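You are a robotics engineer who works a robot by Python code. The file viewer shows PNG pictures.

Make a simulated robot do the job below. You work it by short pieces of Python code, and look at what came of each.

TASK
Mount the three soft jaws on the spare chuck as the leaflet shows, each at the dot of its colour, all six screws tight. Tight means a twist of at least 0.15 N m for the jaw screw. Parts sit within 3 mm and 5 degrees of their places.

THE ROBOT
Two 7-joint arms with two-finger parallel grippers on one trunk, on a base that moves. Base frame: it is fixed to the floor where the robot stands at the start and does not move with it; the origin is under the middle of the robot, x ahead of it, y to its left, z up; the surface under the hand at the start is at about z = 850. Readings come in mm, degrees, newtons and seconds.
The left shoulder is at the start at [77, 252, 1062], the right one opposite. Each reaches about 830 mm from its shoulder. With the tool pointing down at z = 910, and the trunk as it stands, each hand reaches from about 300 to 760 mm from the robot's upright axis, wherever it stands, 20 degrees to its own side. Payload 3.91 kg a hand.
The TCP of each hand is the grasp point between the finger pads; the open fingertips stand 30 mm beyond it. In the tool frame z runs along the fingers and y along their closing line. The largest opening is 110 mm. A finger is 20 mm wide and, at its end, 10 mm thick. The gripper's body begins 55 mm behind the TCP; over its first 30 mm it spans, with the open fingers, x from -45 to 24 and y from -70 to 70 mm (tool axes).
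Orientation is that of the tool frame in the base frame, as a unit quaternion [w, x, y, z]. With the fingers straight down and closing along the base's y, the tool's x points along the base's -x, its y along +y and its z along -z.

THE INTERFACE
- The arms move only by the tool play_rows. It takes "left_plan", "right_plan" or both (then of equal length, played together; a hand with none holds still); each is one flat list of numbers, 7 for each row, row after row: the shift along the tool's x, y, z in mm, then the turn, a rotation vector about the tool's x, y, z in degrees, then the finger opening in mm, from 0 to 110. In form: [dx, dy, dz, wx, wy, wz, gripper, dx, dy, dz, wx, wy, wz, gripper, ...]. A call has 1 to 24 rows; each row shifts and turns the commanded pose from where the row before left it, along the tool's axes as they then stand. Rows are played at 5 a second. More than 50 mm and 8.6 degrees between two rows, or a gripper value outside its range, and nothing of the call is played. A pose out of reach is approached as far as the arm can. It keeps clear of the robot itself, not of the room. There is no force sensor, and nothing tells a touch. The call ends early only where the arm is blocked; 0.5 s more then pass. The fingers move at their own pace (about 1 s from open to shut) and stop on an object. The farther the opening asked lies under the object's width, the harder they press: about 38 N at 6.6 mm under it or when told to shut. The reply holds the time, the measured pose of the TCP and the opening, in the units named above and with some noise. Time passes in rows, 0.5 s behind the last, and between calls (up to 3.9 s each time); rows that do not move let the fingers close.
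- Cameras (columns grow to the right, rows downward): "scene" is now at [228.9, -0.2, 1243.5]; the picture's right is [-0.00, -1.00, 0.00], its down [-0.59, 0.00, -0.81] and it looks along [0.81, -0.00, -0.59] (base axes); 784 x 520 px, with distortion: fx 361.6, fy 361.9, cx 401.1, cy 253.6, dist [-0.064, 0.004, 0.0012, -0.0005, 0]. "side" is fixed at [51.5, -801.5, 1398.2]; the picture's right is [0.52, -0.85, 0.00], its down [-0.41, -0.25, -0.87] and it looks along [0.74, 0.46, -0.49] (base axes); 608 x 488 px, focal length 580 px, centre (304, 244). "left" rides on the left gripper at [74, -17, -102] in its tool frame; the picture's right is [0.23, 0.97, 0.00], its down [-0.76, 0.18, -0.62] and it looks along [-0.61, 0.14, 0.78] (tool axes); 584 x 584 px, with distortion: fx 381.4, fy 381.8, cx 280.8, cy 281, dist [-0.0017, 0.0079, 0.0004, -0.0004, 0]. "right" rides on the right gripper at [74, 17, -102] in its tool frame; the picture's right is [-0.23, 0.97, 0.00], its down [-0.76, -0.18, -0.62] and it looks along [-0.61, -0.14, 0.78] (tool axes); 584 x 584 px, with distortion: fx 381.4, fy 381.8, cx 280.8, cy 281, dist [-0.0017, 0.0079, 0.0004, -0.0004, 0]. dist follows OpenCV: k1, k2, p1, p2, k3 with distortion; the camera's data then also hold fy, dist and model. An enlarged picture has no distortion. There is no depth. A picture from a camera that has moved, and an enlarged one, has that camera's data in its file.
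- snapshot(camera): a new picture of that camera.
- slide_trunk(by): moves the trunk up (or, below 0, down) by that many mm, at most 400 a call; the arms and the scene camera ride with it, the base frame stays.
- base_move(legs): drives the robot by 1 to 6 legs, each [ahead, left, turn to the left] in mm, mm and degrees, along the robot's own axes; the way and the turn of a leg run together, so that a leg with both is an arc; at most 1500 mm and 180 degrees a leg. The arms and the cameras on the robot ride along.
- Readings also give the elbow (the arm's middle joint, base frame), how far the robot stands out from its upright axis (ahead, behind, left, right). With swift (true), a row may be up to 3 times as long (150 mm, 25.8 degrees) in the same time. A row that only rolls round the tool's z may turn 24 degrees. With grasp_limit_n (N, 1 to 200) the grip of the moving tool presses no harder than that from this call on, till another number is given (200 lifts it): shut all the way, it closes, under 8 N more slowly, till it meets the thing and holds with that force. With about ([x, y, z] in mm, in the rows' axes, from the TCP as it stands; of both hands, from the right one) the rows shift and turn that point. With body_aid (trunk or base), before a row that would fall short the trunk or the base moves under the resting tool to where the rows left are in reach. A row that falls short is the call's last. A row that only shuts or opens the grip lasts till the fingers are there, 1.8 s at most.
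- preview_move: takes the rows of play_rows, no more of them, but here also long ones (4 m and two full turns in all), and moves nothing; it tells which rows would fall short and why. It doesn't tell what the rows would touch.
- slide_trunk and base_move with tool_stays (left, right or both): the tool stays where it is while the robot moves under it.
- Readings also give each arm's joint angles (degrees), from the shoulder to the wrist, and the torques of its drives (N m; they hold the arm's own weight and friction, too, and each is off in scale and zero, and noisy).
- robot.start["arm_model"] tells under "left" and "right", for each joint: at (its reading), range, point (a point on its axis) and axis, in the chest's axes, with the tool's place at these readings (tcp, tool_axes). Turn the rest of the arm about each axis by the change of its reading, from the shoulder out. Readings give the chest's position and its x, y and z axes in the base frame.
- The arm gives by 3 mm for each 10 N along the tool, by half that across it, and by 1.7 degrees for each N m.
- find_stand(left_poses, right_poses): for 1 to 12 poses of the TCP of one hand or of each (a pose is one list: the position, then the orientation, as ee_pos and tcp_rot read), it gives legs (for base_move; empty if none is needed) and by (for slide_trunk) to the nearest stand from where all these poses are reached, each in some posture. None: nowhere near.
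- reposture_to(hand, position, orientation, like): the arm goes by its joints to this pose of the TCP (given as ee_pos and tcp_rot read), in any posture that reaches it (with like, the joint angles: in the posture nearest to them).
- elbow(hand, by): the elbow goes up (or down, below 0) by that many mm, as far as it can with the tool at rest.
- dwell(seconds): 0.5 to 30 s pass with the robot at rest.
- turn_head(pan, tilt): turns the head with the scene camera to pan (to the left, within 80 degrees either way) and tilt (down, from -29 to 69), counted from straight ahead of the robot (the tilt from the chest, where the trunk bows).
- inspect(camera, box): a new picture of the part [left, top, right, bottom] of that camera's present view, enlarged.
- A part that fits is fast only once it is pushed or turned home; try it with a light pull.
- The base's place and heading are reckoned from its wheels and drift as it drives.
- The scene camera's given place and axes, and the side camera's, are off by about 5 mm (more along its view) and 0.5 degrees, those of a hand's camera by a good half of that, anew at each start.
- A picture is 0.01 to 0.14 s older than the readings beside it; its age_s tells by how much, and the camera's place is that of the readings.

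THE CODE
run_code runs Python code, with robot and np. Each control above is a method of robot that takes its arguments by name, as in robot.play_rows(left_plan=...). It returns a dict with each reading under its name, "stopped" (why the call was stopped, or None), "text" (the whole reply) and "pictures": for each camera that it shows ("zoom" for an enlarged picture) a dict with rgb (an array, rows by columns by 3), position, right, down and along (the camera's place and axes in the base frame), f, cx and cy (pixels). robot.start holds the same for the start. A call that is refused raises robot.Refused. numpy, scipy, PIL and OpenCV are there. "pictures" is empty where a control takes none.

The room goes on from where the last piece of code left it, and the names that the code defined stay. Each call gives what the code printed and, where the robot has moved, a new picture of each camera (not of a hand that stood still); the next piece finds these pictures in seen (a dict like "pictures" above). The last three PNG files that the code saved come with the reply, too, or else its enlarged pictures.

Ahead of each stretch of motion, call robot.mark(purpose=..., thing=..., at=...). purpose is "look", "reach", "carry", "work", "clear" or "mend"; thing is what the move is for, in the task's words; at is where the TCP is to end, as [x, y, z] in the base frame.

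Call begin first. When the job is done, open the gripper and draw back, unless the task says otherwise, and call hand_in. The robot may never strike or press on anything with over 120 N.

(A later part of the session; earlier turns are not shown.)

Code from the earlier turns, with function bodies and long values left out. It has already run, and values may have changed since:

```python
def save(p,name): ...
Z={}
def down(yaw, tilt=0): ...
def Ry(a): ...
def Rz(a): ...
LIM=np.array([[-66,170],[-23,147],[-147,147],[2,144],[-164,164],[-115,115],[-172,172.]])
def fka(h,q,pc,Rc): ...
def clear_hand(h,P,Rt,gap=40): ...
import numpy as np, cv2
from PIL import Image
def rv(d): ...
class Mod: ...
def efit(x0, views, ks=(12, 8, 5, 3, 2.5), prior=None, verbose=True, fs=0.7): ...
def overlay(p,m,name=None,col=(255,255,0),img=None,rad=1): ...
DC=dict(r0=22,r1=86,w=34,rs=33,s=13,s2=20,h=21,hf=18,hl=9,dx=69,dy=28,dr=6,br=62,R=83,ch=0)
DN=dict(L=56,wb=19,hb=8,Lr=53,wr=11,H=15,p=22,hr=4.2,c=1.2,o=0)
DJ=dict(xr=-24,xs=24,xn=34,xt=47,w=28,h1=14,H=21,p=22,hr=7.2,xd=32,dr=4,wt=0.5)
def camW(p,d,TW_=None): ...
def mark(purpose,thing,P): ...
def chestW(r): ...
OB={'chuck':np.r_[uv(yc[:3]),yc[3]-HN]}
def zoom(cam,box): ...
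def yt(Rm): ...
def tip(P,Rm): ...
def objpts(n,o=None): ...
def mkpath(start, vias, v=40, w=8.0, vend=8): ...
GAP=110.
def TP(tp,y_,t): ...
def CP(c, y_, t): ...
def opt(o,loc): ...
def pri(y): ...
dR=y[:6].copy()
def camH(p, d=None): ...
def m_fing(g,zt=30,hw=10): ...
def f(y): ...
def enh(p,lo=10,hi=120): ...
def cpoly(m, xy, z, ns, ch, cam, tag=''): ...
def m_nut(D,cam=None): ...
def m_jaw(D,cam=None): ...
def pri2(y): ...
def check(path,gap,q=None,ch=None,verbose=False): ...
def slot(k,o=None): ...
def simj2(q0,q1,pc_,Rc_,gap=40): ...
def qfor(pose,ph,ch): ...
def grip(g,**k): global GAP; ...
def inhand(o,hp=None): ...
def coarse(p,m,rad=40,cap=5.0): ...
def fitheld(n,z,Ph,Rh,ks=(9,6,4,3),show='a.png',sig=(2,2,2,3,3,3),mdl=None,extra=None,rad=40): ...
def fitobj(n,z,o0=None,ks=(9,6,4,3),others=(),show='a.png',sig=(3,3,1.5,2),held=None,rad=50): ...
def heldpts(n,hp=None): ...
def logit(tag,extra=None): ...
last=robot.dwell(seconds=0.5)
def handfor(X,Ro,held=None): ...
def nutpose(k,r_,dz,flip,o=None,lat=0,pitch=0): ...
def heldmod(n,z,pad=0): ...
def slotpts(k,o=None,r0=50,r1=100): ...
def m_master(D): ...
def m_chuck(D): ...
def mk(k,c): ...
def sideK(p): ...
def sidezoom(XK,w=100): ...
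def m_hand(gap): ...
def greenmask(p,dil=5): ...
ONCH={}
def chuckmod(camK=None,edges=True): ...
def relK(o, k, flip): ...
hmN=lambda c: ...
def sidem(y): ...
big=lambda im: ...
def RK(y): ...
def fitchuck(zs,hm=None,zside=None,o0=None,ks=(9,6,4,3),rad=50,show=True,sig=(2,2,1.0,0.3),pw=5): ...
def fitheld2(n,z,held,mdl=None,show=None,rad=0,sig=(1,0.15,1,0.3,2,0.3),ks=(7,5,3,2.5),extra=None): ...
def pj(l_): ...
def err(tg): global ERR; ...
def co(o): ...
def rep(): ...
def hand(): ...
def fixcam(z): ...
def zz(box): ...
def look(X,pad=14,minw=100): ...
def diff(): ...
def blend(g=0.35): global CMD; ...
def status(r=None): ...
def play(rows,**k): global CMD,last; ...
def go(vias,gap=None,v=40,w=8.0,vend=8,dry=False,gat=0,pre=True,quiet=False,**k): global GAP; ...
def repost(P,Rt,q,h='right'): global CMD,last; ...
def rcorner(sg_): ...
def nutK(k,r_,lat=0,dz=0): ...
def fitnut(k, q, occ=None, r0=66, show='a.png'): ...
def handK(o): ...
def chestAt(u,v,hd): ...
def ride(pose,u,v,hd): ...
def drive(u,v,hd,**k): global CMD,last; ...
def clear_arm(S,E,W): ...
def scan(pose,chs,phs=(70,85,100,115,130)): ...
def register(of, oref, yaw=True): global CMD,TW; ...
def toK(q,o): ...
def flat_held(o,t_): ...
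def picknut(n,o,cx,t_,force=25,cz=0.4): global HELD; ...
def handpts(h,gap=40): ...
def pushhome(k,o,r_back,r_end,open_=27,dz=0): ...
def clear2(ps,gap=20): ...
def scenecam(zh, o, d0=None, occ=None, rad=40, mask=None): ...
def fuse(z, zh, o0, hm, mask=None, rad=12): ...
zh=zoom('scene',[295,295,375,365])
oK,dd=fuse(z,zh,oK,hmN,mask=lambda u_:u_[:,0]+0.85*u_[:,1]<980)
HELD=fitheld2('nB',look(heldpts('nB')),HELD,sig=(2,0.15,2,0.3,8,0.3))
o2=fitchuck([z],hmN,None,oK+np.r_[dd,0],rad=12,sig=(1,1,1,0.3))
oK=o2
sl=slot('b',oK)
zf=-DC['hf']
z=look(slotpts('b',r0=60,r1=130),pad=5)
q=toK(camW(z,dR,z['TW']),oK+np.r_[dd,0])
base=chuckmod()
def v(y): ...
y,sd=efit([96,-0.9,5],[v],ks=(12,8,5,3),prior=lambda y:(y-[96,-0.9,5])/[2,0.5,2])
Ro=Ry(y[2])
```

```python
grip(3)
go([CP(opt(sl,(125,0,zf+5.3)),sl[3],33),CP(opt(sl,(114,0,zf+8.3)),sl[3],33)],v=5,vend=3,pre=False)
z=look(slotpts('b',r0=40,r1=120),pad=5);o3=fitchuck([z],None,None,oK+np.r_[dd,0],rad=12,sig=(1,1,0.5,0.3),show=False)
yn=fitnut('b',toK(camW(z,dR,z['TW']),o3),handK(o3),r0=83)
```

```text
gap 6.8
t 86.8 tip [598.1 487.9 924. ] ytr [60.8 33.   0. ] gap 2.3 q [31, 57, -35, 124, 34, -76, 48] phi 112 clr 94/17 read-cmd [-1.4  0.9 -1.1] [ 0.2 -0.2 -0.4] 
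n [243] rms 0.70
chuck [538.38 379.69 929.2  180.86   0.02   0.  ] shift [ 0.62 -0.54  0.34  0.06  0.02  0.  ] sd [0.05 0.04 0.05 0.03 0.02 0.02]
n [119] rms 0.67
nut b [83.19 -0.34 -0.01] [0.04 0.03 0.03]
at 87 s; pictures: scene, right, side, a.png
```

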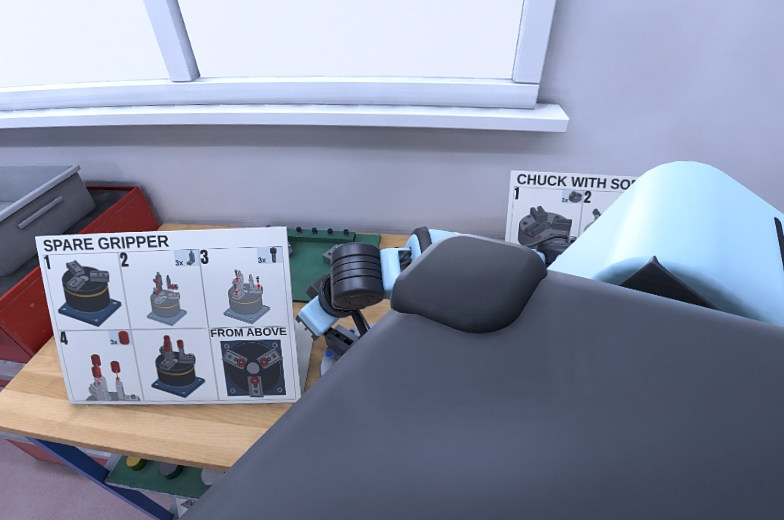

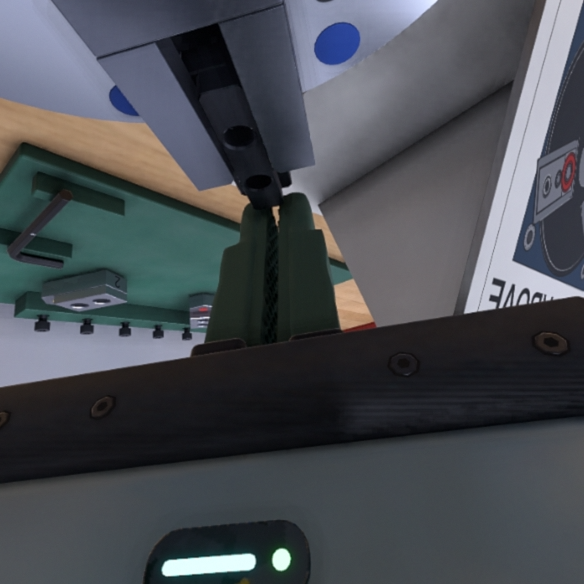

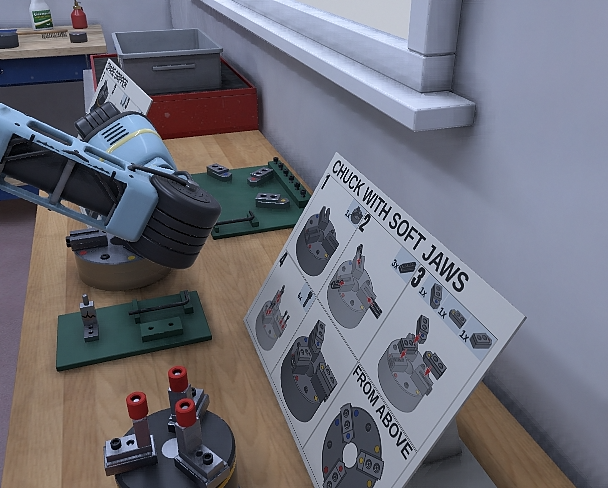

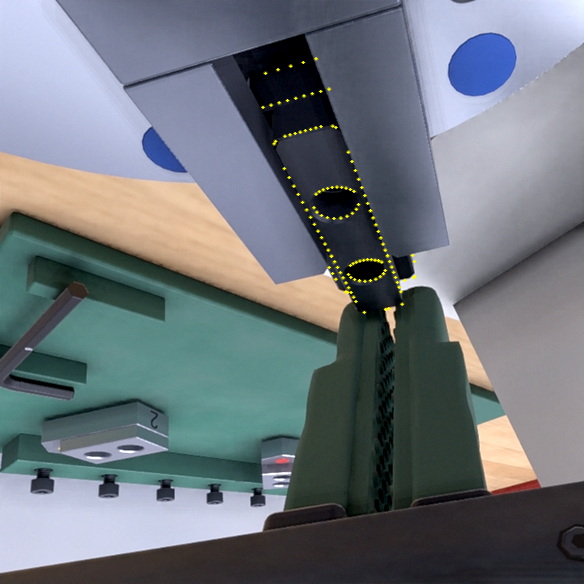

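```python
go([CP(opt(sl,(95.5,0,zf+8.3)),sl[3],33)],v=7,vend=2,pre=False)
z=look(slotpts('b',r0=30,r1=100),pad=5);o4=fitchuck([z],None,None,o3,rad=15,sig=(1,1,0.5,0.3),show=False)
yn=fitnut('b',toK(camW(z,dR,z['TW']),o4),handK(o4),r0=66)
```

```text
t 88.1 tip [589.1 471.7 924. ] ytr [60.8 33.   0. ] gap 2.3 q [28, 59, -34, 128, 34, -76, 50] phi 110 clr 111/33 read-cmd [-2.   2.4 -0.1] [ 0.4 -0.3 -0.3] 
n [272] rms 0.84
chuck [537.49 378.69 928.85 180.91  -0.12   0.08] shift [-0.89 -1.   -0.36  0.06 -0.12  0.08] sd [0.05 0.04 0.05 0.04 0.03 0.03]
n [86] rms 0.58
nut b [66.28 -0.31 -0.01] [0.05 0.02 0.03]
at 88 s; pictures: scene, right, side, a.png
```

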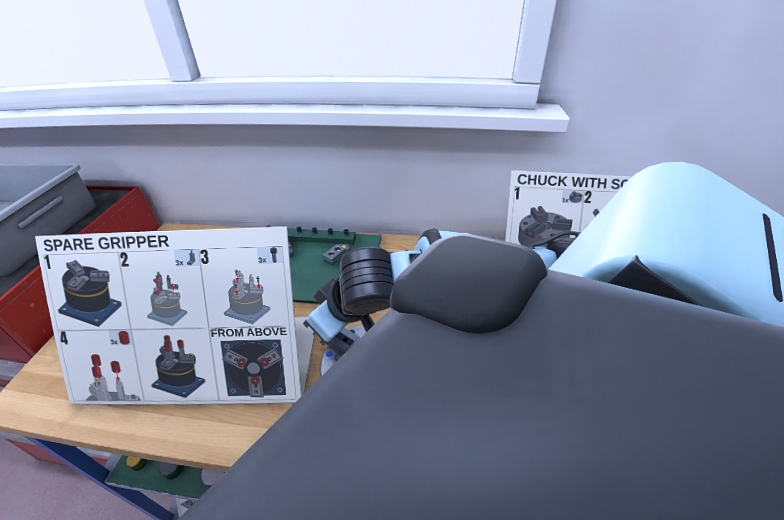

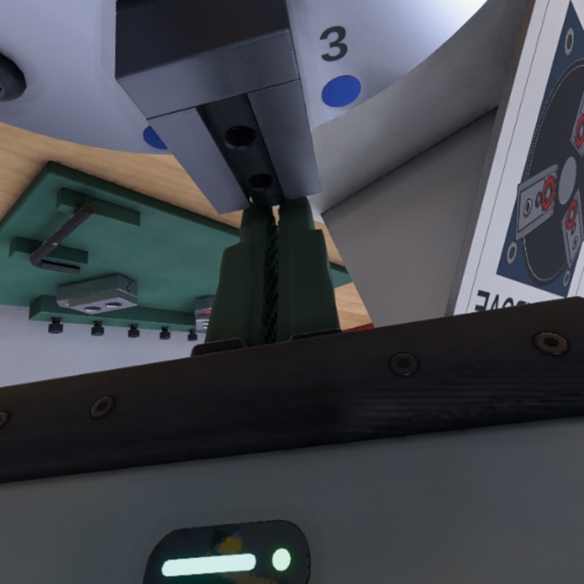

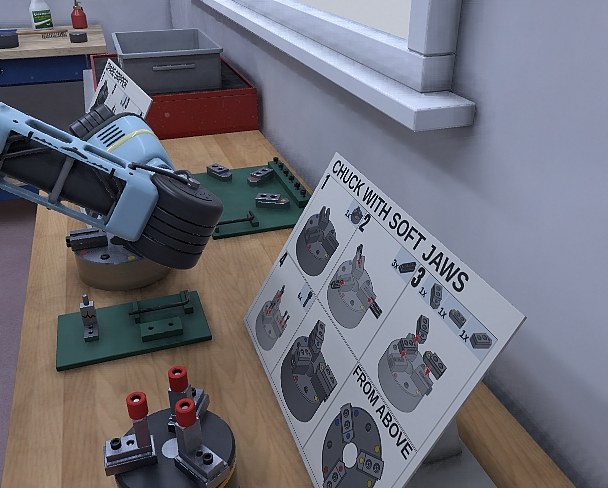

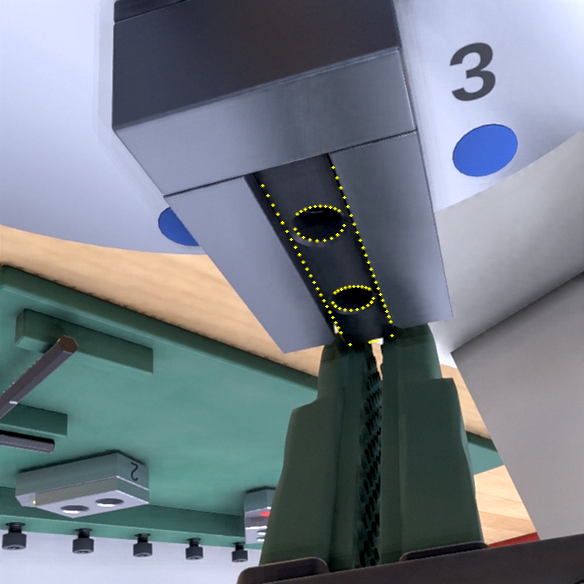

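```python
ONCH['nb']=('n',nutK('b',66))
def scan(pose,chs,phs=(70,85,100,115,130)):
    for nm,ch in chs:
        row=[]
        for ph in phs:
            q=qfor(pose,ph,ch)
            if q is None: row.append('x');continue
            S,E,W,*_=fka('right',q,*ch);row.append('%d/m%d/%d'%(clear_arm(S,E,W),np.minimum(q-LIM[:,0],LIM[:,1]-q).min(),q[1]));q4=q[3]
        print('   ',nm,' '.join(row),'q4 %d'%q4 if set(row)!={'x'} else '')
C_=lambda vs,hd=60:[(v0,chestAt(97,v0,hd)) for v0 in vs]
def jpick(n,flip,t,o=None):
    o=OB[n] if o is None else o;return TP(opt(o,(6+(-1 if flip else 1)*7*np.tan(np.radians(t)),0,3+10*np.sin(np.radians(t)))),o[3]+180*flip,t)
def jplace(k,flip,t): sl=slot(k);return jpick(None,flip,t,np.r_[opt(sl,(66,0,0)),sl[3]+180])
for n,k,fl,ts,v1,v2 in (('jy','y',0,(15,25),(280,320,360),(240,280,320)),('jr','r',1,(20,28),(440,500,560),(200,260,300)),('jb','b',1,(25,33),(440,500,560),(170,220,260))):
    for t in ts:
        print(n,t,'hand',round(clear_hand('right',*jpick(n,fl,t),45)[0]),round(clear_hand('right',*jplace(k,fl,t),45)[0]));scan(jpick(n,fl,t),C_(v1));print('  place');scan(jplace(k,fl,t),C_(v2))
```

```text
jy 15 hand 80 149
    280 42/m29/35 43/m29/35 42/m29/35 40/m29/33 38/m29/30 q4 31
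    320 54/m39/45 54/m41/46 53/m35/45 50/m30/42 46/m26/37 q4 47
    360 59/m39/53 59/m40/54 57/m33/52 54/m27/48 49/m23/42 q4 58
  place
    240 x 165/m14/85 159/m14/72 156/m14/59 159/m9/46 q4 129
    280 x 172/m10/79 167/m10/68 165/m10/56 167/m8/44 q4 133
    320 x 183/m0/71 178/m8/62 176/m8/51 177/m6/40 q4 135
jy 25 hand 104 142
    280 22/m37/35 23/m37/36 23/m35/35 22/m32/33 19/m29/30 q4 39
    320 31/m39/45 32/m38/46 32/m32/44 30/m28/41 27/m24/36 q4 53
    360 36/m38/53 37/m37/53 36/m31/51 34/m25/47 31/m21/40 q4 63
  place
    240 x 152/m15/80 149/m15/69 147/m15/56 148/m15/44 q4 128
    280 x 158/m6/73 155/m12/63 154/m12/52 156/m12/41 q4 131
    320 x 166/m0/65 163/m11/57 162/m11/47 163/m11/37 q4 132
jr 20 hand 79 75
    440 36/m40/55 32/m56/55 28/m52/53 24/m46/48 20/m40/43 q4 58
    500 40/m40/65 34/m59/65 28/m51/61 24/m44/55 21/m37/47 q4 69
    560 38/m42/74 29/m60/73 23/m51/67 19/m43/58 17/m35/49 q4 77
  place
    200 104/m21/58 104/m26/62 104/m26/60 104/m18/53 104/m5/42 q4 117
    260 104/m13/67 104/m16/73 104/m16/68 104/m16/58 104/m2/45 q4 127
    300 104/m2/74 104/m11/80 104/m11/71 104/m11/59 104/m0/46 q4 132
jr 28 hand 88 70
    440 33/m39/59 31/m65/59 28/m58/56 26/m51/51 21/m46/43 q4 67
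    500 33/m41/68 29/m66/68 26/m58/63 24/m50/55 18/m44/47 q4 76
    560 29/m46/78 22/m60/75 18/m58/67 16/m50/58 11/m42/48 q4 83
  place
    200 90/m22/59 90/m30/63 90/m30/61 90/m19/53 90/m6/43 q4 113
    260 90/m14/69 90/m21/74 90/m21/68 90/m17/58 90/m4/45 q4 122
    300 90/m3/76 90/m16/80 90/m16/71 90/m15/59 90/m1/46 q4 127
jb 25 hand 80 62
    440 32/m38/49 28/m47/50 22/m47/48 17/m42/45 12/m35/40 q4 49
    500 39/m41/60 34/m56/61 28/m48/58 22/m40/52 17/m32/45 q4 63
    560 40/m43/70 32/m55/69 23/m46/64 19/m37/57 13/m29/48 q4 71
  place
    170 135/m22/55 135/m24/60 126/m24/58 120/m24/51 129/m19/41 q4 119
    220 135/m15/63 135/m15/68 127/m15/65 123/m15/56 133/m15/44 q4 128
    260 135/m10/70 135/m10/75 135/m10/69 133/m10/58 135/m10/45 q4 133
jb 33 hand 84 74
    440 38/m28/51 36/m44/52 34/m47/50 32/m45/46 27/m39/41 q4 49
    500 43/m31/62 39/m47/62 37/m51/58 34/m43/53 29/m35/46 q4 61
    560 42/m33/71 36/m48/70 33/m49/64 29/m40/57 22/m32/49 q4 69
  place
    170 155/m19/57 141/m19/62 124/m19/60 121/m19/52 132/m19/42 q4 124
    220 155/m12/65 143/m12/70 129/m12/66 128/m12/56 141/m12/44 q4 131
    260 155/m6/72 150/m6/77 140/m6/70 142/m6/57 155/m6/44 q4 137
at 88 s; pictures: none, as the robot has not moved
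```

```python
tJ=18;oJ=OB['jy'];gJ=jpick('jy',0,tJ)
P,Rm=hand();er=Rz(sl[3])[:,0];el=Rz(sl[3])[:,1]
mid=TP((730,450,955),30,22);mark('clear','T-nut',mid[0])
go([(P+er*5+[0,0,3],Rm),(P+er*8-el*35+[0,0,25],Rm),mid],v=35,vend=8,gap=48,gat=0.5)
mark('reach','yellow soft jaw',gJ[0]);drive(97,290,60)
pre=(gJ[0]+[0,0,32],gJ[1]);go([TP((815,520,925),-15,tJ),pre],v=35)
z=look(objpts('jy'),pad=20);oJ=fitobj('jy',z,show='b.png',rad=80,sig=(6,6,1.5,2))
```

```text
plan: rows 8 margin 16 arm 67 hand 30 lowest 980 tip 67 err -0.0 q end [42, 59, -28, 105, 47, -91, 56] phi 114
t 90.2 tip [728.9 450.6 954.9] ytr [30. 22. -0.] gap 48.4 q [42, 58, -29, 105, 47, -91, 57] phi 115 clr 64/56 read-cmd [-2.   1.1 -0.2] [-0.  -0.  -0.1] 
ride clearance [ 34.  27. 149. 954.]
base [ 98.88 290.17] 60.5 None
t 91.6 tip [728.1 490.  954.9] ytr [30.  22.1  0. ] gap 48.4 q [42, 58, -29, 105, 47, -91, 57] phi 115 clr 32/25 read-cmd [-2.9 -0.4  0.1] [ 0.1 -0.1 -0. ] 
plan: rows 9 margin 16 arm 21 hand 4 lowest 967 tip 119 err -0.0 q end [68, 34, -33, 42, 27, -90, 82] phi 133
t 93.9 tip [852.4 520.8 899.5] ytr [-28.1  17.9  -0.1] gap 48.4 q [68, 33, -32, 43, 26, -91, 82] phi 134 clr 33/71 read-cmd [-1.7  0.3 -0.2] [-0.1  0.2  0. ] 
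n [176] rms 0.50
jy [845.78 528.32 863.67 -27.85] shift [-0.24  3.77  2.18  0.24] sd [0.03 0.02 0.04 0.02]
at 94 s; pictures: scene, right, left, side, b.png
```

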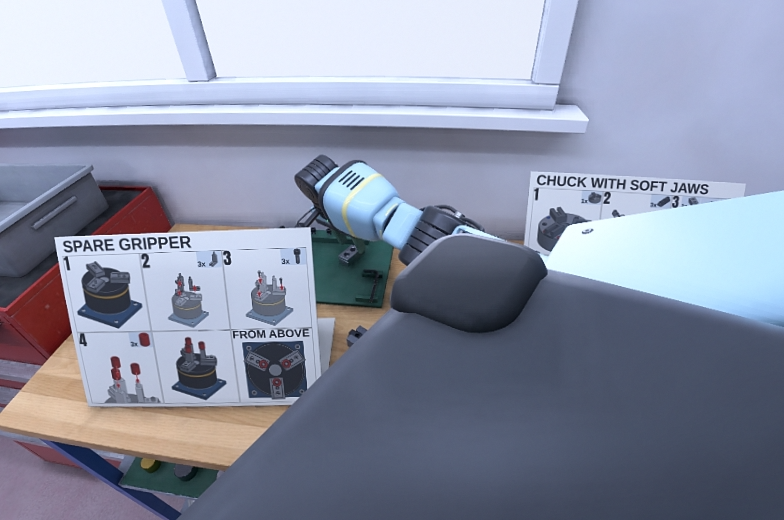

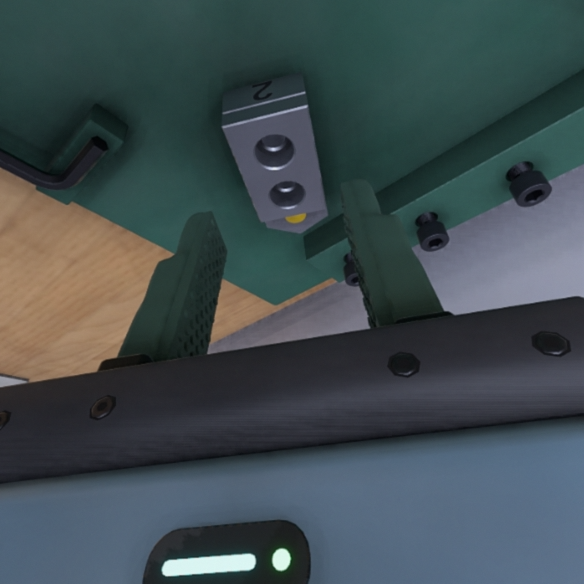

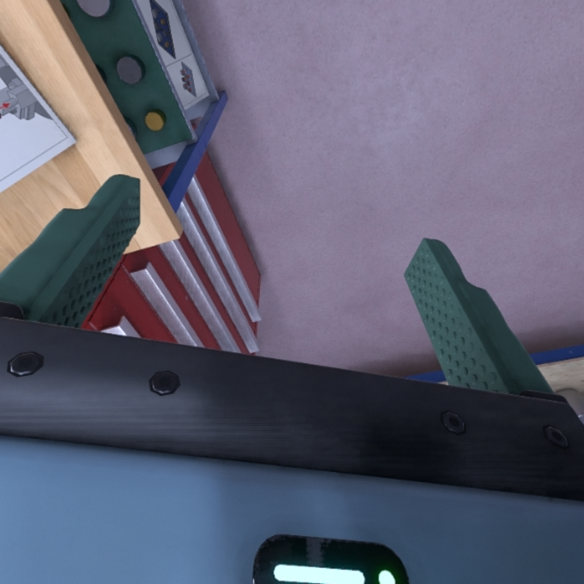

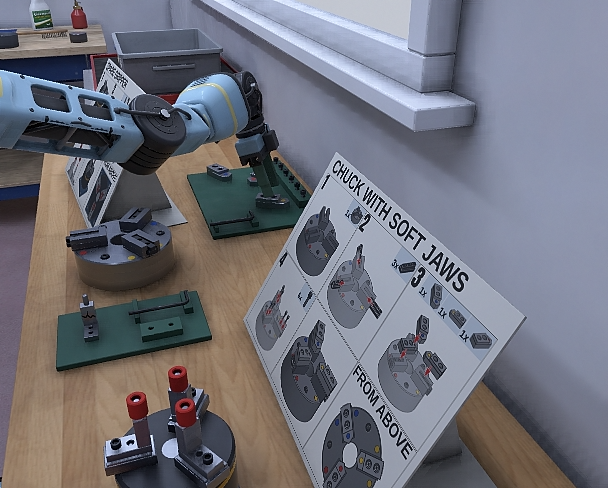

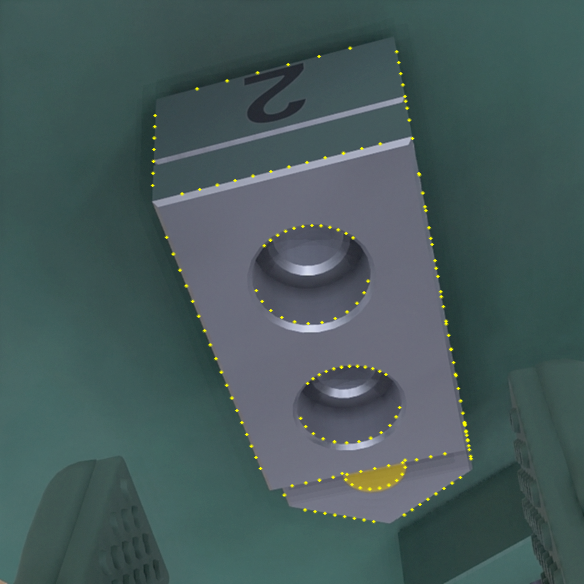

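```python
Z['scr']=[zz([480,135,580,235]),zz([385,185,485,285])];save(Z['scr'][0],'b.png')
_go=go
def go(vias,*a,hmin=14,**k):
    if k.get('pre',True) and not k.get('dry',False):
        path=mkpath(hand(),vias,k.get('v',40),k.get('w',8.0),k.get('vend',8));m=check(path,max(k.get('gap') or GAP,GAP,20))
        if m[1]<15 or m[2]<hmin or m[0]<3 or m[5]<-1: raise RuntimeError('too close')
        k['pre']=False
    ok=_go(vias,*a,**k)
    if ok is False: raise RuntimeError('stopped')
    return ok
hmJ=lambda c:m_jaw(DJ,c)
def pickjaw(n,o,flip,t_,force=30):
    global HELD
    g=jpick(n,flip,t_,o);go([g],v=15,vend=4,pre=False,quiet=True)
    o2=fitobj(n,look(objpts(n,o)),o,show=None,rad=25);P,Rm=hand();print('corner in jaw',(P+Rm@[10,0,30]-o2[:3])@Rz(o2[3]))
    grip(15,grasp_limit_n=force);Ph,_=inhand(o2);Ph[1]=0;HELD=(Ph,down(0,t_).T@Rz(180*flip))
    HELD=fitheld2(n,look(heldpts(n)),HELD,rad=15);return o2
oJ=pickjaw('jy',oJ,0,tJ)
mark('carry','yellow soft jaw',jplace('y',0,tJ)[0])
P,Rm=hand();go([(P+[-3,0,25],Rm)],v=12,vend=4,pre=False)
HELD=fitheld2('jy',look(heldpts('jy')),HELD,show='a.png',rad=15);save(zoom('side',[240,165,300,215]),'c.png')
```

```text
n [173] rms 0.63
jy [846.14 527.81 863.06 -27.73] shift [ 0.36 -0.51 -0.61  0.12] sd [0.04 0.03 0.05 0.03]
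corner in jaw [-1.79  0.29  3.61]
gap 29.6
n [128] rms 0.61
held shift [ 0.35  0.    0.33  0.01  0.43 -0.02] at [ 9.76  0.   34.32]
t 97.2 tip [850.1 524.5 894.8] ytr [-27.9  18.    0. ] gap 29.6 q [67, 33, -31, 43, 25, -90, 82] phi 134 clr 29/76 read-cmd [-1.2  0.9 -1.2] [-0.1 -0.2 -0.1] 
n [118] rms 0.52
held shift [-0.01  0.    0.03  0.02  0.02 -0.01] at [ 9.75  0.01 34.35]
at 97 s; pictures: scene, right, side, b.png, a.png, c.png
```

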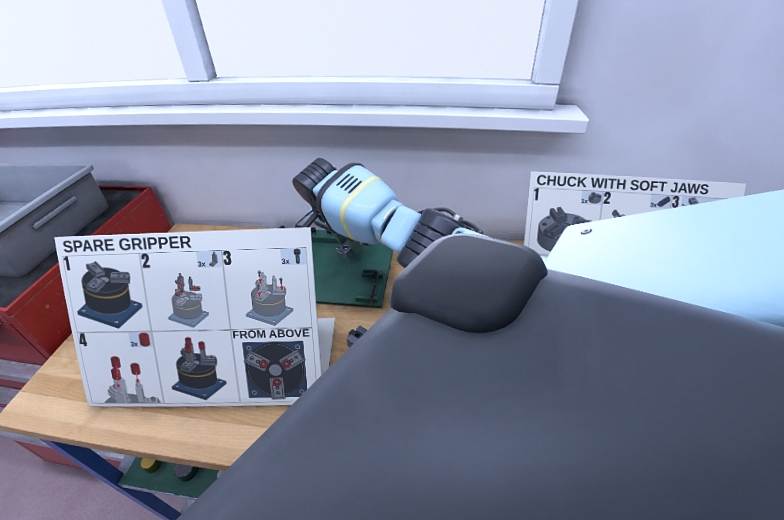

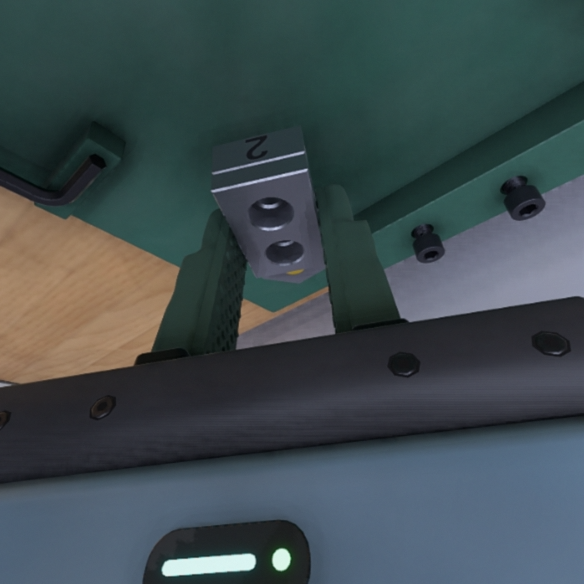

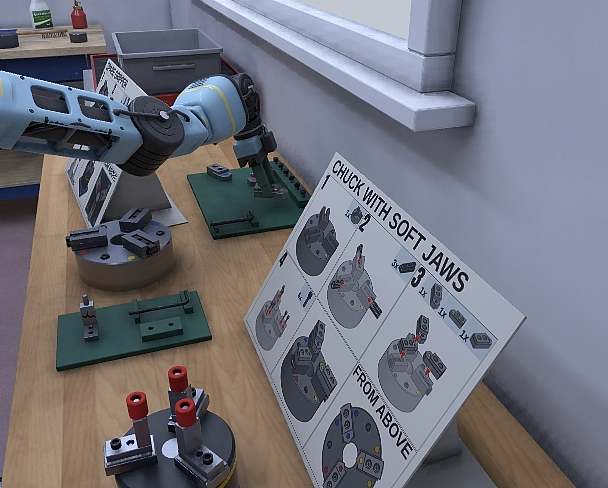

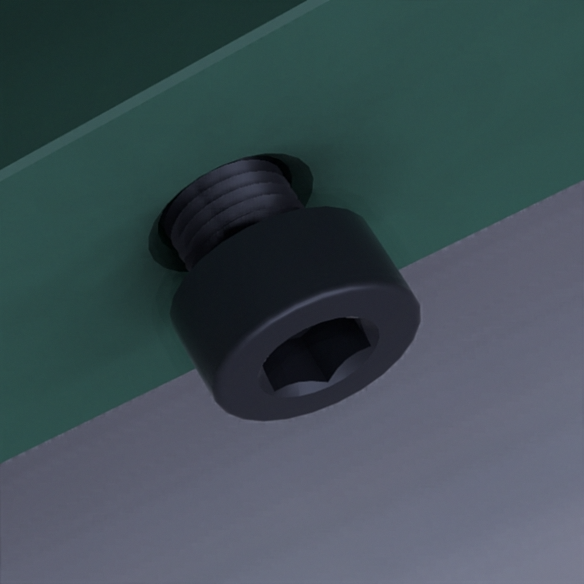

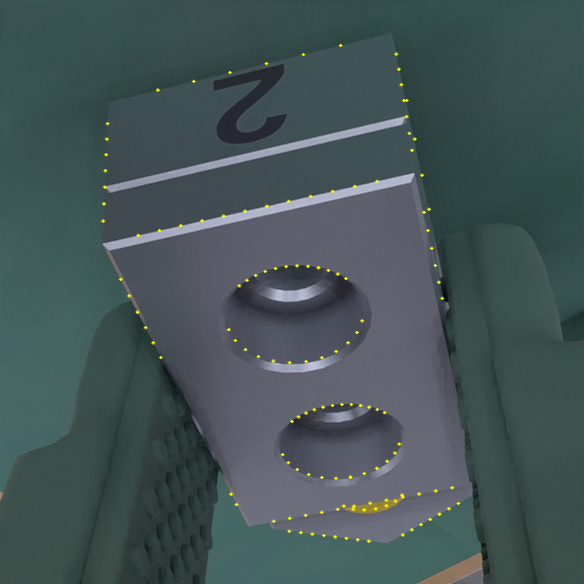

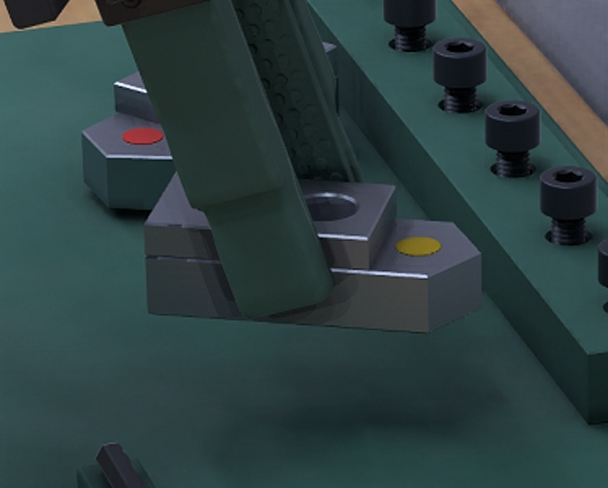

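```python
def jawpose(k,r_,dz,o=None,lat=0): sl=slot(k,o);return handfor(opt(sl,(r_,lat,dz)),Rz(sl[3]+180))
tg=jawpose('y',66,16)
vias=[TP((830,450,945),-5,tJ),TP((750,370,985),45,tJ),TP((640,320,985),95,tJ),tg]
go(vias,v=45,w=8.3,vend=6,dry='v');
```

```text
[849. 516. 901.] [ 65  35 -30  49  27 -92  81] phi 133 [ 23.  37.  76. 969. 124.  -0.]
[845. 496. 915.] [ 60  41 -29  61  30 -95  78] phi 131 [ 20.  53.  77. 983. 128.  -0.]
[838. 469. 933.] [ 54  47 -26  73  35 -98  73] phi 127 [  17.   73.   82. 1001.  136.   -0.]
[829. 448. 946.] [ 48  53 -24  81  41 -97  68] phi 123 [  18.   90.   76. 1014.  144.   -0.]
[820. 432. 956.] [ 43  58 -21  88  45 -96  64] phi 119 [  19.   99.   77. 1024.  154.   -0.]
[808. 418. 965.] [ 38  62 -19  94  50 -94  59] phi 115 [  21.  109.   97. 1033.  165.   -0.]
[795. 404. 972.] [ 32  67 -15  99  56 -90  54] phi 110 [  25.  120.  114. 1041.  178.   -0.]
[781. 392. 979.] [ 25  73 -11 104  61 -86  49] phi 104 [  29.  125.  122. 1047.  192.   -0.]
[767. 381. 983.] [ 13  80  -5 108  68 -78  44] phi 96 [  36.  131.  128. 1051.  207.   -0.]
[752. 371. 985.] [ -7  80  15 112  70 -76  37] phi 95 [  32.  132.  134. 1053.  220.   -0.]
[736. 361. 985.] [-12  74  24 115  69 -81  26] phi 102 [  29.  130.  140. 1053.  217.   -0.]
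[720. 350. 985.] [-16  70  31 118  70 -83  17] phi 106 [  26.  132.  148. 1053.  214.   -0.]
[703. 340. 985.] [-19  66  35 120  71 -85   7] phi 109 [  24.  136.  148. 1053.  208.   -0.]
[685. 331. 985.] [-22  63  39 123  73 -87  -1] phi 111 [  21.  141.  149. 1053.  204.   -0.]
[666. 324. 985.] [-24  61  41 125  75 -88  -9] phi 112 [  19.  146.  150. 1053.  204.   -0.]
[647. 320. 985.] [-25  60  43 127  77 -89 -16] phi 112 [  17.  152.  150. 1053.  202.   -0.]
[626. 320. 983.] [-26  60  43 130  79 -90 -22] phi 112 [  14.  159.  151. 1051.  195.   -0.]
[604. 322. 973.] [-27  59  40 132  80 -89 -27] phi 110 [  12.  165.  153. 1041.  188.   -0.]
[585. 326. 962.] [-27  60  37 133  79 -87 -31] phi 109 [  11.  168.  156. 1030.  181.   -0.]
[573. 329. 955.] [-27  61  35 134  79 -86 -34] phi 107 [  10.  170.  157. 1023.  175.   -0.]
[567. 330. 952.] [-27  61  34 134  79 -85 -35] phi 107 [  10.  171.  155. 1020.  173.   -0.]
plan: rows 21 margin 10 arm 36 hand 75 lowest 968 tip 124 err -0.0 q end [-27, 61, 34, 134, 79, -85, -35] phi 107
at 97 s; pictures: none, as the robot has not moved
```

```python
def simj3(q0,q1,ch,gap=30,n=11):
    for a in np.linspace(0,1,n):
        S,E,W,Pp,Rp,*_=fka('right',q0+(q1-q0)*a,*ch);print('  ',tip(Pp,Rp).round(),np.round(yt(Rp)),round(clear_arm(S,E,W)),np.round(clear_hand('right',Pp,Rp,gap)))
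ch=chestW(last);mid=TP((835,465,950),-20,tJ);check(mkpath(hand(),[mid]),30);q0=check.q
tg=jawpose('y',68,30)
for ph in (115,122):
    q1=qfor(tg,ph,ch);print(q1.round());simj3(q0,q1,ch)
```

```text
plan: rows 4 margin 12 arm 38 hand 75 lowest 973 tip 125 err -0.0 q end [55, 46, -25, 73, 34, -102, 80] phi 129
[-20.  56.  34. 135.  79. -93. -35.]
   [835. 465. 950.] [-20.  18.   0.] 72 [  80. 1018.]
   [810. 458. 931.] [-6. 13. -0.] 79 [  71. 1001.]
   [785. 449. 918.] [ 7. 10.  1.] 90 [ 66. 989.]
   [761. 436. 911.] [21.  8.  3.] 95 [ 94. 982.]
   [737. 422. 910.] [34.  8.  5.] 105 [105. 978.]
   [713. 407. 913.] [48.  9.  6.] 118 [108. 980.]
   [688. 391. 920.] [62. 11.  7.] 121 [112. 985.]
   [661. 376. 930.] [76. 14.  6.] 127 [123. 994.]
   [633. 360. 941.] [91. 16.  5.] 138 [ 133. 1006.]
   [602. 344. 953.] [105.  18.   3.] 153 [ 145. 1019.]
   [568. 329. 966.] [121.  18.   0.] 173 [ 158. 1034.]
[ -15.   51.   32.  135.   77. -100.  -37.]
   [835. 465. 950.] [-20.  18.   0.] 72 [  80. 1018.]
   [807. 462. 933.] [-6. 13. -1.] 76 [  67. 1003.]
   [780. 456. 921.] [8. 9. 1.] 84 [ 58. 993.]
   [754. 446. 916.] [21.  7.  3.] 86 [ 84. 986.]
   [729. 433. 914.] [35.  7.  5.] 93 [ 93. 983.]
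   [704. 419. 917.] [49.  8.  7.] 106 [ 94. 983.]
   [678. 402. 923.] [63. 11.  8.] 122 [ 98. 987.]
   [653. 385. 932.] [77. 13.  7.] 132 [113. 995.]
   [626. 367. 942.] [91. 16.  6.] 141 [ 126. 1006.]
   [598. 348. 954.] [106.  18.   3.] 154 [ 140. 1019.]
   [568. 329. 966.] [121.  18.   0.] 172 [ 158. 1034.]
at 97 s; pictures: none, as the robot has not moved
```

```python
tg=jawpose('y',66,16)
go([TP((830,450,945),-5,tJ),TP((750,370,980),45,tJ),TP((640,320,980),95,tJ),tg],v=45,w=8.3,vend=6)
HELD=fitheld2('jy',look(heldpts('jy')),HELD)
z=zz([150,100,500,450]);zs_=sidezoom([Rz(120)@[66,0,5]],90)
oK=fitchuck([z],hmJ,None,rad=60,sig=(6,6,1,1.0),ks=(14,9,6,4,3));relK(oK,'y',1);save(zs_,'b.png')
```

```text
plan: rows 21 margin 10 arm 36 hand 75 lowest 968 tip 124 err -0.0 q end [-28, 62, 34, 134, 79, -84, -35] phi 106
t 101.8 tip [567.4 330.5 950.9] ytr [120.6  18.5  -0. ] gap 29.6 q [22, 109, -44, 134, 94, -38, -31] phi 57 clr 191/155 read-cmd [ 0.6  0.  -1.6] [ 0.1 -0.   0.1] 
n [120] rms 0.57
held shift [ 0.01  0.01  0.    0.04  0.05 -0.01] at [ 9.77  0.01 34.35]
n [448] rms 0.48
chuck [538.16 381.31 928.37 180.53  -0.08  -0.05] shift [ 0.66  0.81 -0.13 -0.03 -0.08 -0.05] sd [0.02 0.02 0.03 0.01 0.02 0.01]
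part in slot frame r 66.51 lat -0.65 z 15.27 roll,pitch,yaw [ 0.08 -0.01  0.1 ]
at 102 s; pictures: scene, right, side, a.png, b.png
```

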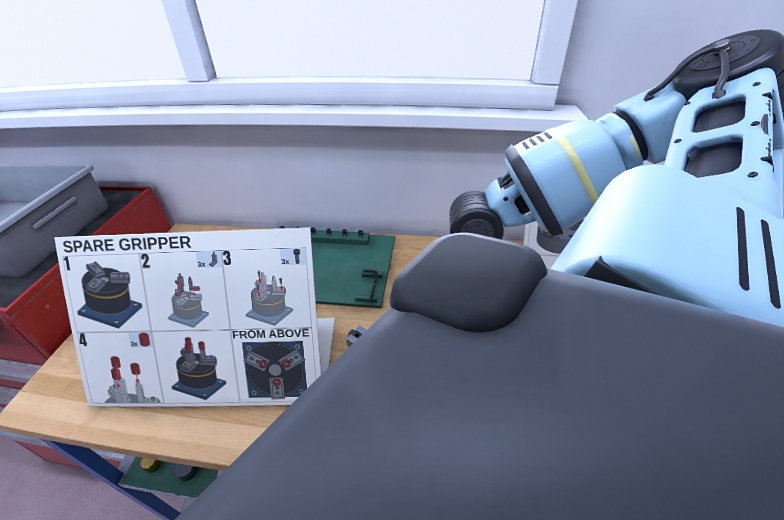

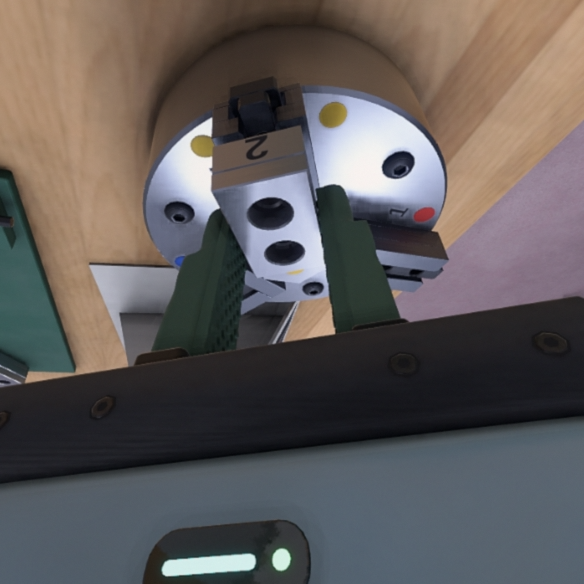

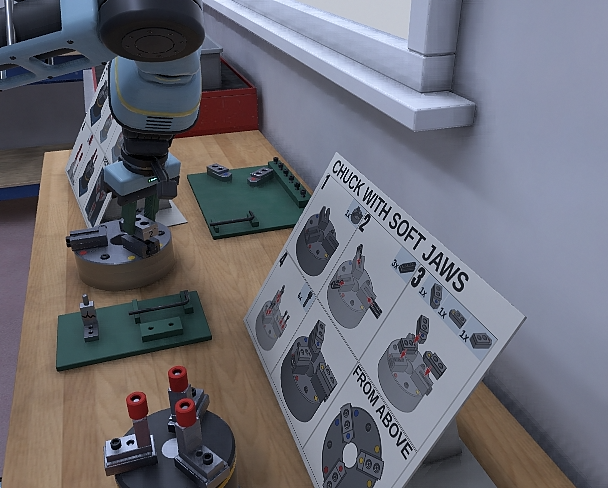

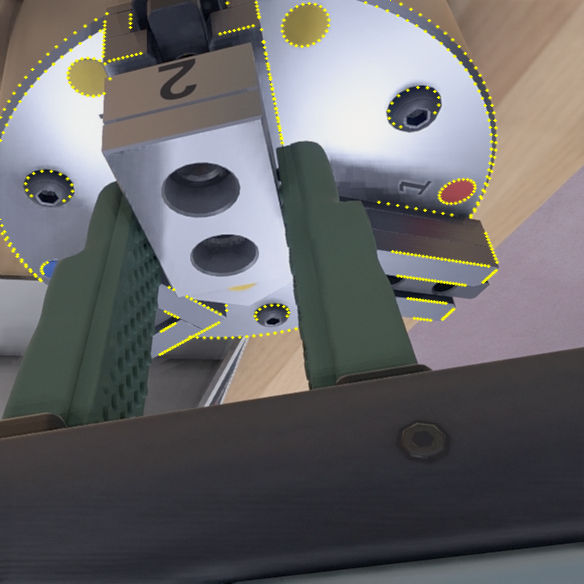

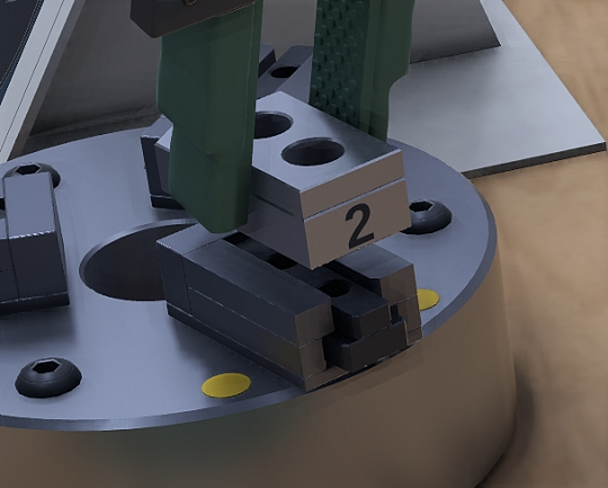

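```python
z=zz([135,40,455,360]);oK=fitchuck([z],hmJ,zs_,oK,rad=0,sig=(1,1,1,0.3));relK(oK,'y',1)
def heldK(o,hm): P,Rm=hand();A=Rz(o[3]).T;return handK(o).add(hm(None),A@(P+Rm@HELD[0]-o[:3]),A@Rm@HELD[1],edges=False)
def fitnut2(k,qs,occ,r0=66,show='b.png'):
    base=Mod().add(m_chuck(DC),edges=False).add(occ,edges=False)
    def mk(q):
        def v(y):
            o=nutK(k,*y);return q,Mod().add(m_nut(DN,(q['position']-o[:3])@Rz(o[3])),o[:3],Rz(o[3])).add(base,edges=False)
        return v
    vs=[mk(q) for q in qs];y,sd=efit([r0,0,0],vs,ks=(9,6,4,3),prior=lambda y:np.array([(y[0]-r0)/5,y[1]/0.3,y[2]/0.1]));print('nut',k,y,sd)
    if show: Image.fromarray(np.hstack([np.pad(overlay(*v(y),img=enh(q,5,150)),((0,584-q['rgb'].shape[0]),(0,0),(0,0))) for v,q in zip(vs,qs)])).save(show)
    return y
zn=zz([205,55,315,165]);zs2=sidezoom([Rz(120)@[80,0,-5]],60)
yn=fitnut2('y',[toK(camW(zn,dR,zn['TW']),oK),sideK(zs2)],heldK(oK,hmJ),65.5)
```

```text
n [518] rms 0.47
 hand only [538.17 381.34 928.39 180.53  -0.1   -0.05]
n [517, 98, 98] rms 0.51
chuck [538.17 381.27 928.57 180.52  -0.23  -0.17] shift [ 0.01 -0.05  0.2  -0.01 -0.23 -0.17] sd [0.01 0.02 0.02 0.01 0.01 0.01]
part in slot frame r 66.47 lat -0.62 z 15.07 roll,pitch,yaw [ 0.08 -0.01  0.11]
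n [51, 73] rms 0.66
nut y [64.85  0.07  0.29] [0.02 0.02 0.03]
at 102 s; pictures: a.png, b.png
```

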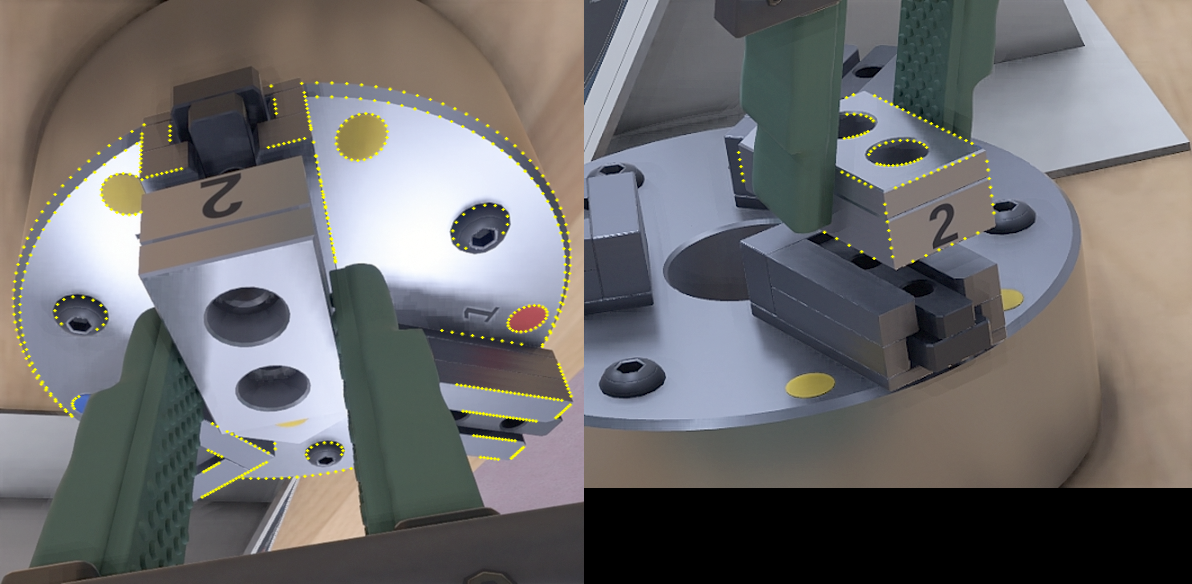

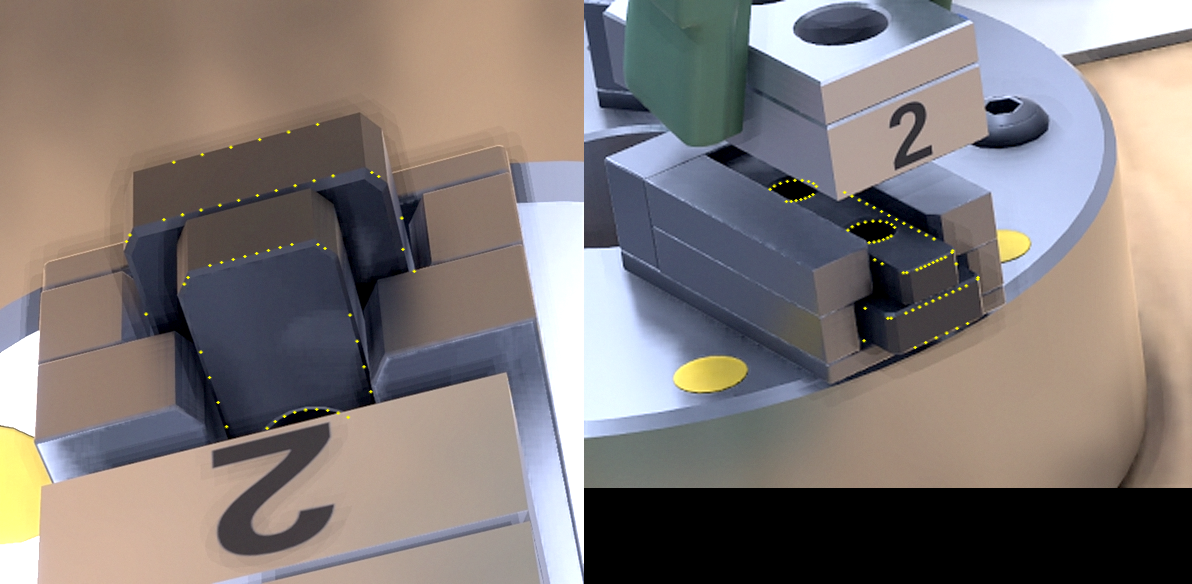

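```python
tq0=np.array(last['right_joint torques'])
go([jawpose('y',65.8,6,oK),jawpose('y',65.8,-0.6,oK)],v=5,vend=1.5,pre=False)
H0=HELD;HELD=fitheld2('jy',look(heldpts('jy')),HELD)
z=zz([135,60,465,390]);zs_=sidezoom([Rz(120)@[72,0,2]],70);o2=fitchuck([z],hmJ,zs_,oK,rad=10,sig=(1,1,1,0.3));relK(o2,'y',1);Image.fromarray(big(enh(zs_,5,190))).save('b.png')
```

```text
t 102.9 tip [567.6 331.4 935.2] ytr [120.5  18.5   0.1] gap 29.6 q [21, 107, -44, 133, 90, -38, -30] phi 58 clr 184/152 read-cmd [0.3 0.3 1.1] [ 0.1 -0.1  0.1] 
n [121] rms 0.55
held shift [ 0.05  0.02 -0.08  0.05  0.05 -0.01] at [ 9.81  0.03 34.27]
n [487] rms 0.57
 hand only [538.47 381.31 927.07 180.54  -0.1    0.  ]
n [489, 97, 97] rms 0.54
chuck [538.46 381.26 927.19 180.53  -0.19  -0.09] shift [ 0.29 -0.01 -1.38  0.01 -0.19 -0.09] sd [0.01 0.02 0.02 0.01 0.01 0.01]
part in slot frame r 65.72 lat -0.28 z 0.84 roll,pitch,yaw [ 0.05 -0.05 -0.02]
at 103 s; pictures: scene, right, side, a.png, b.png
```

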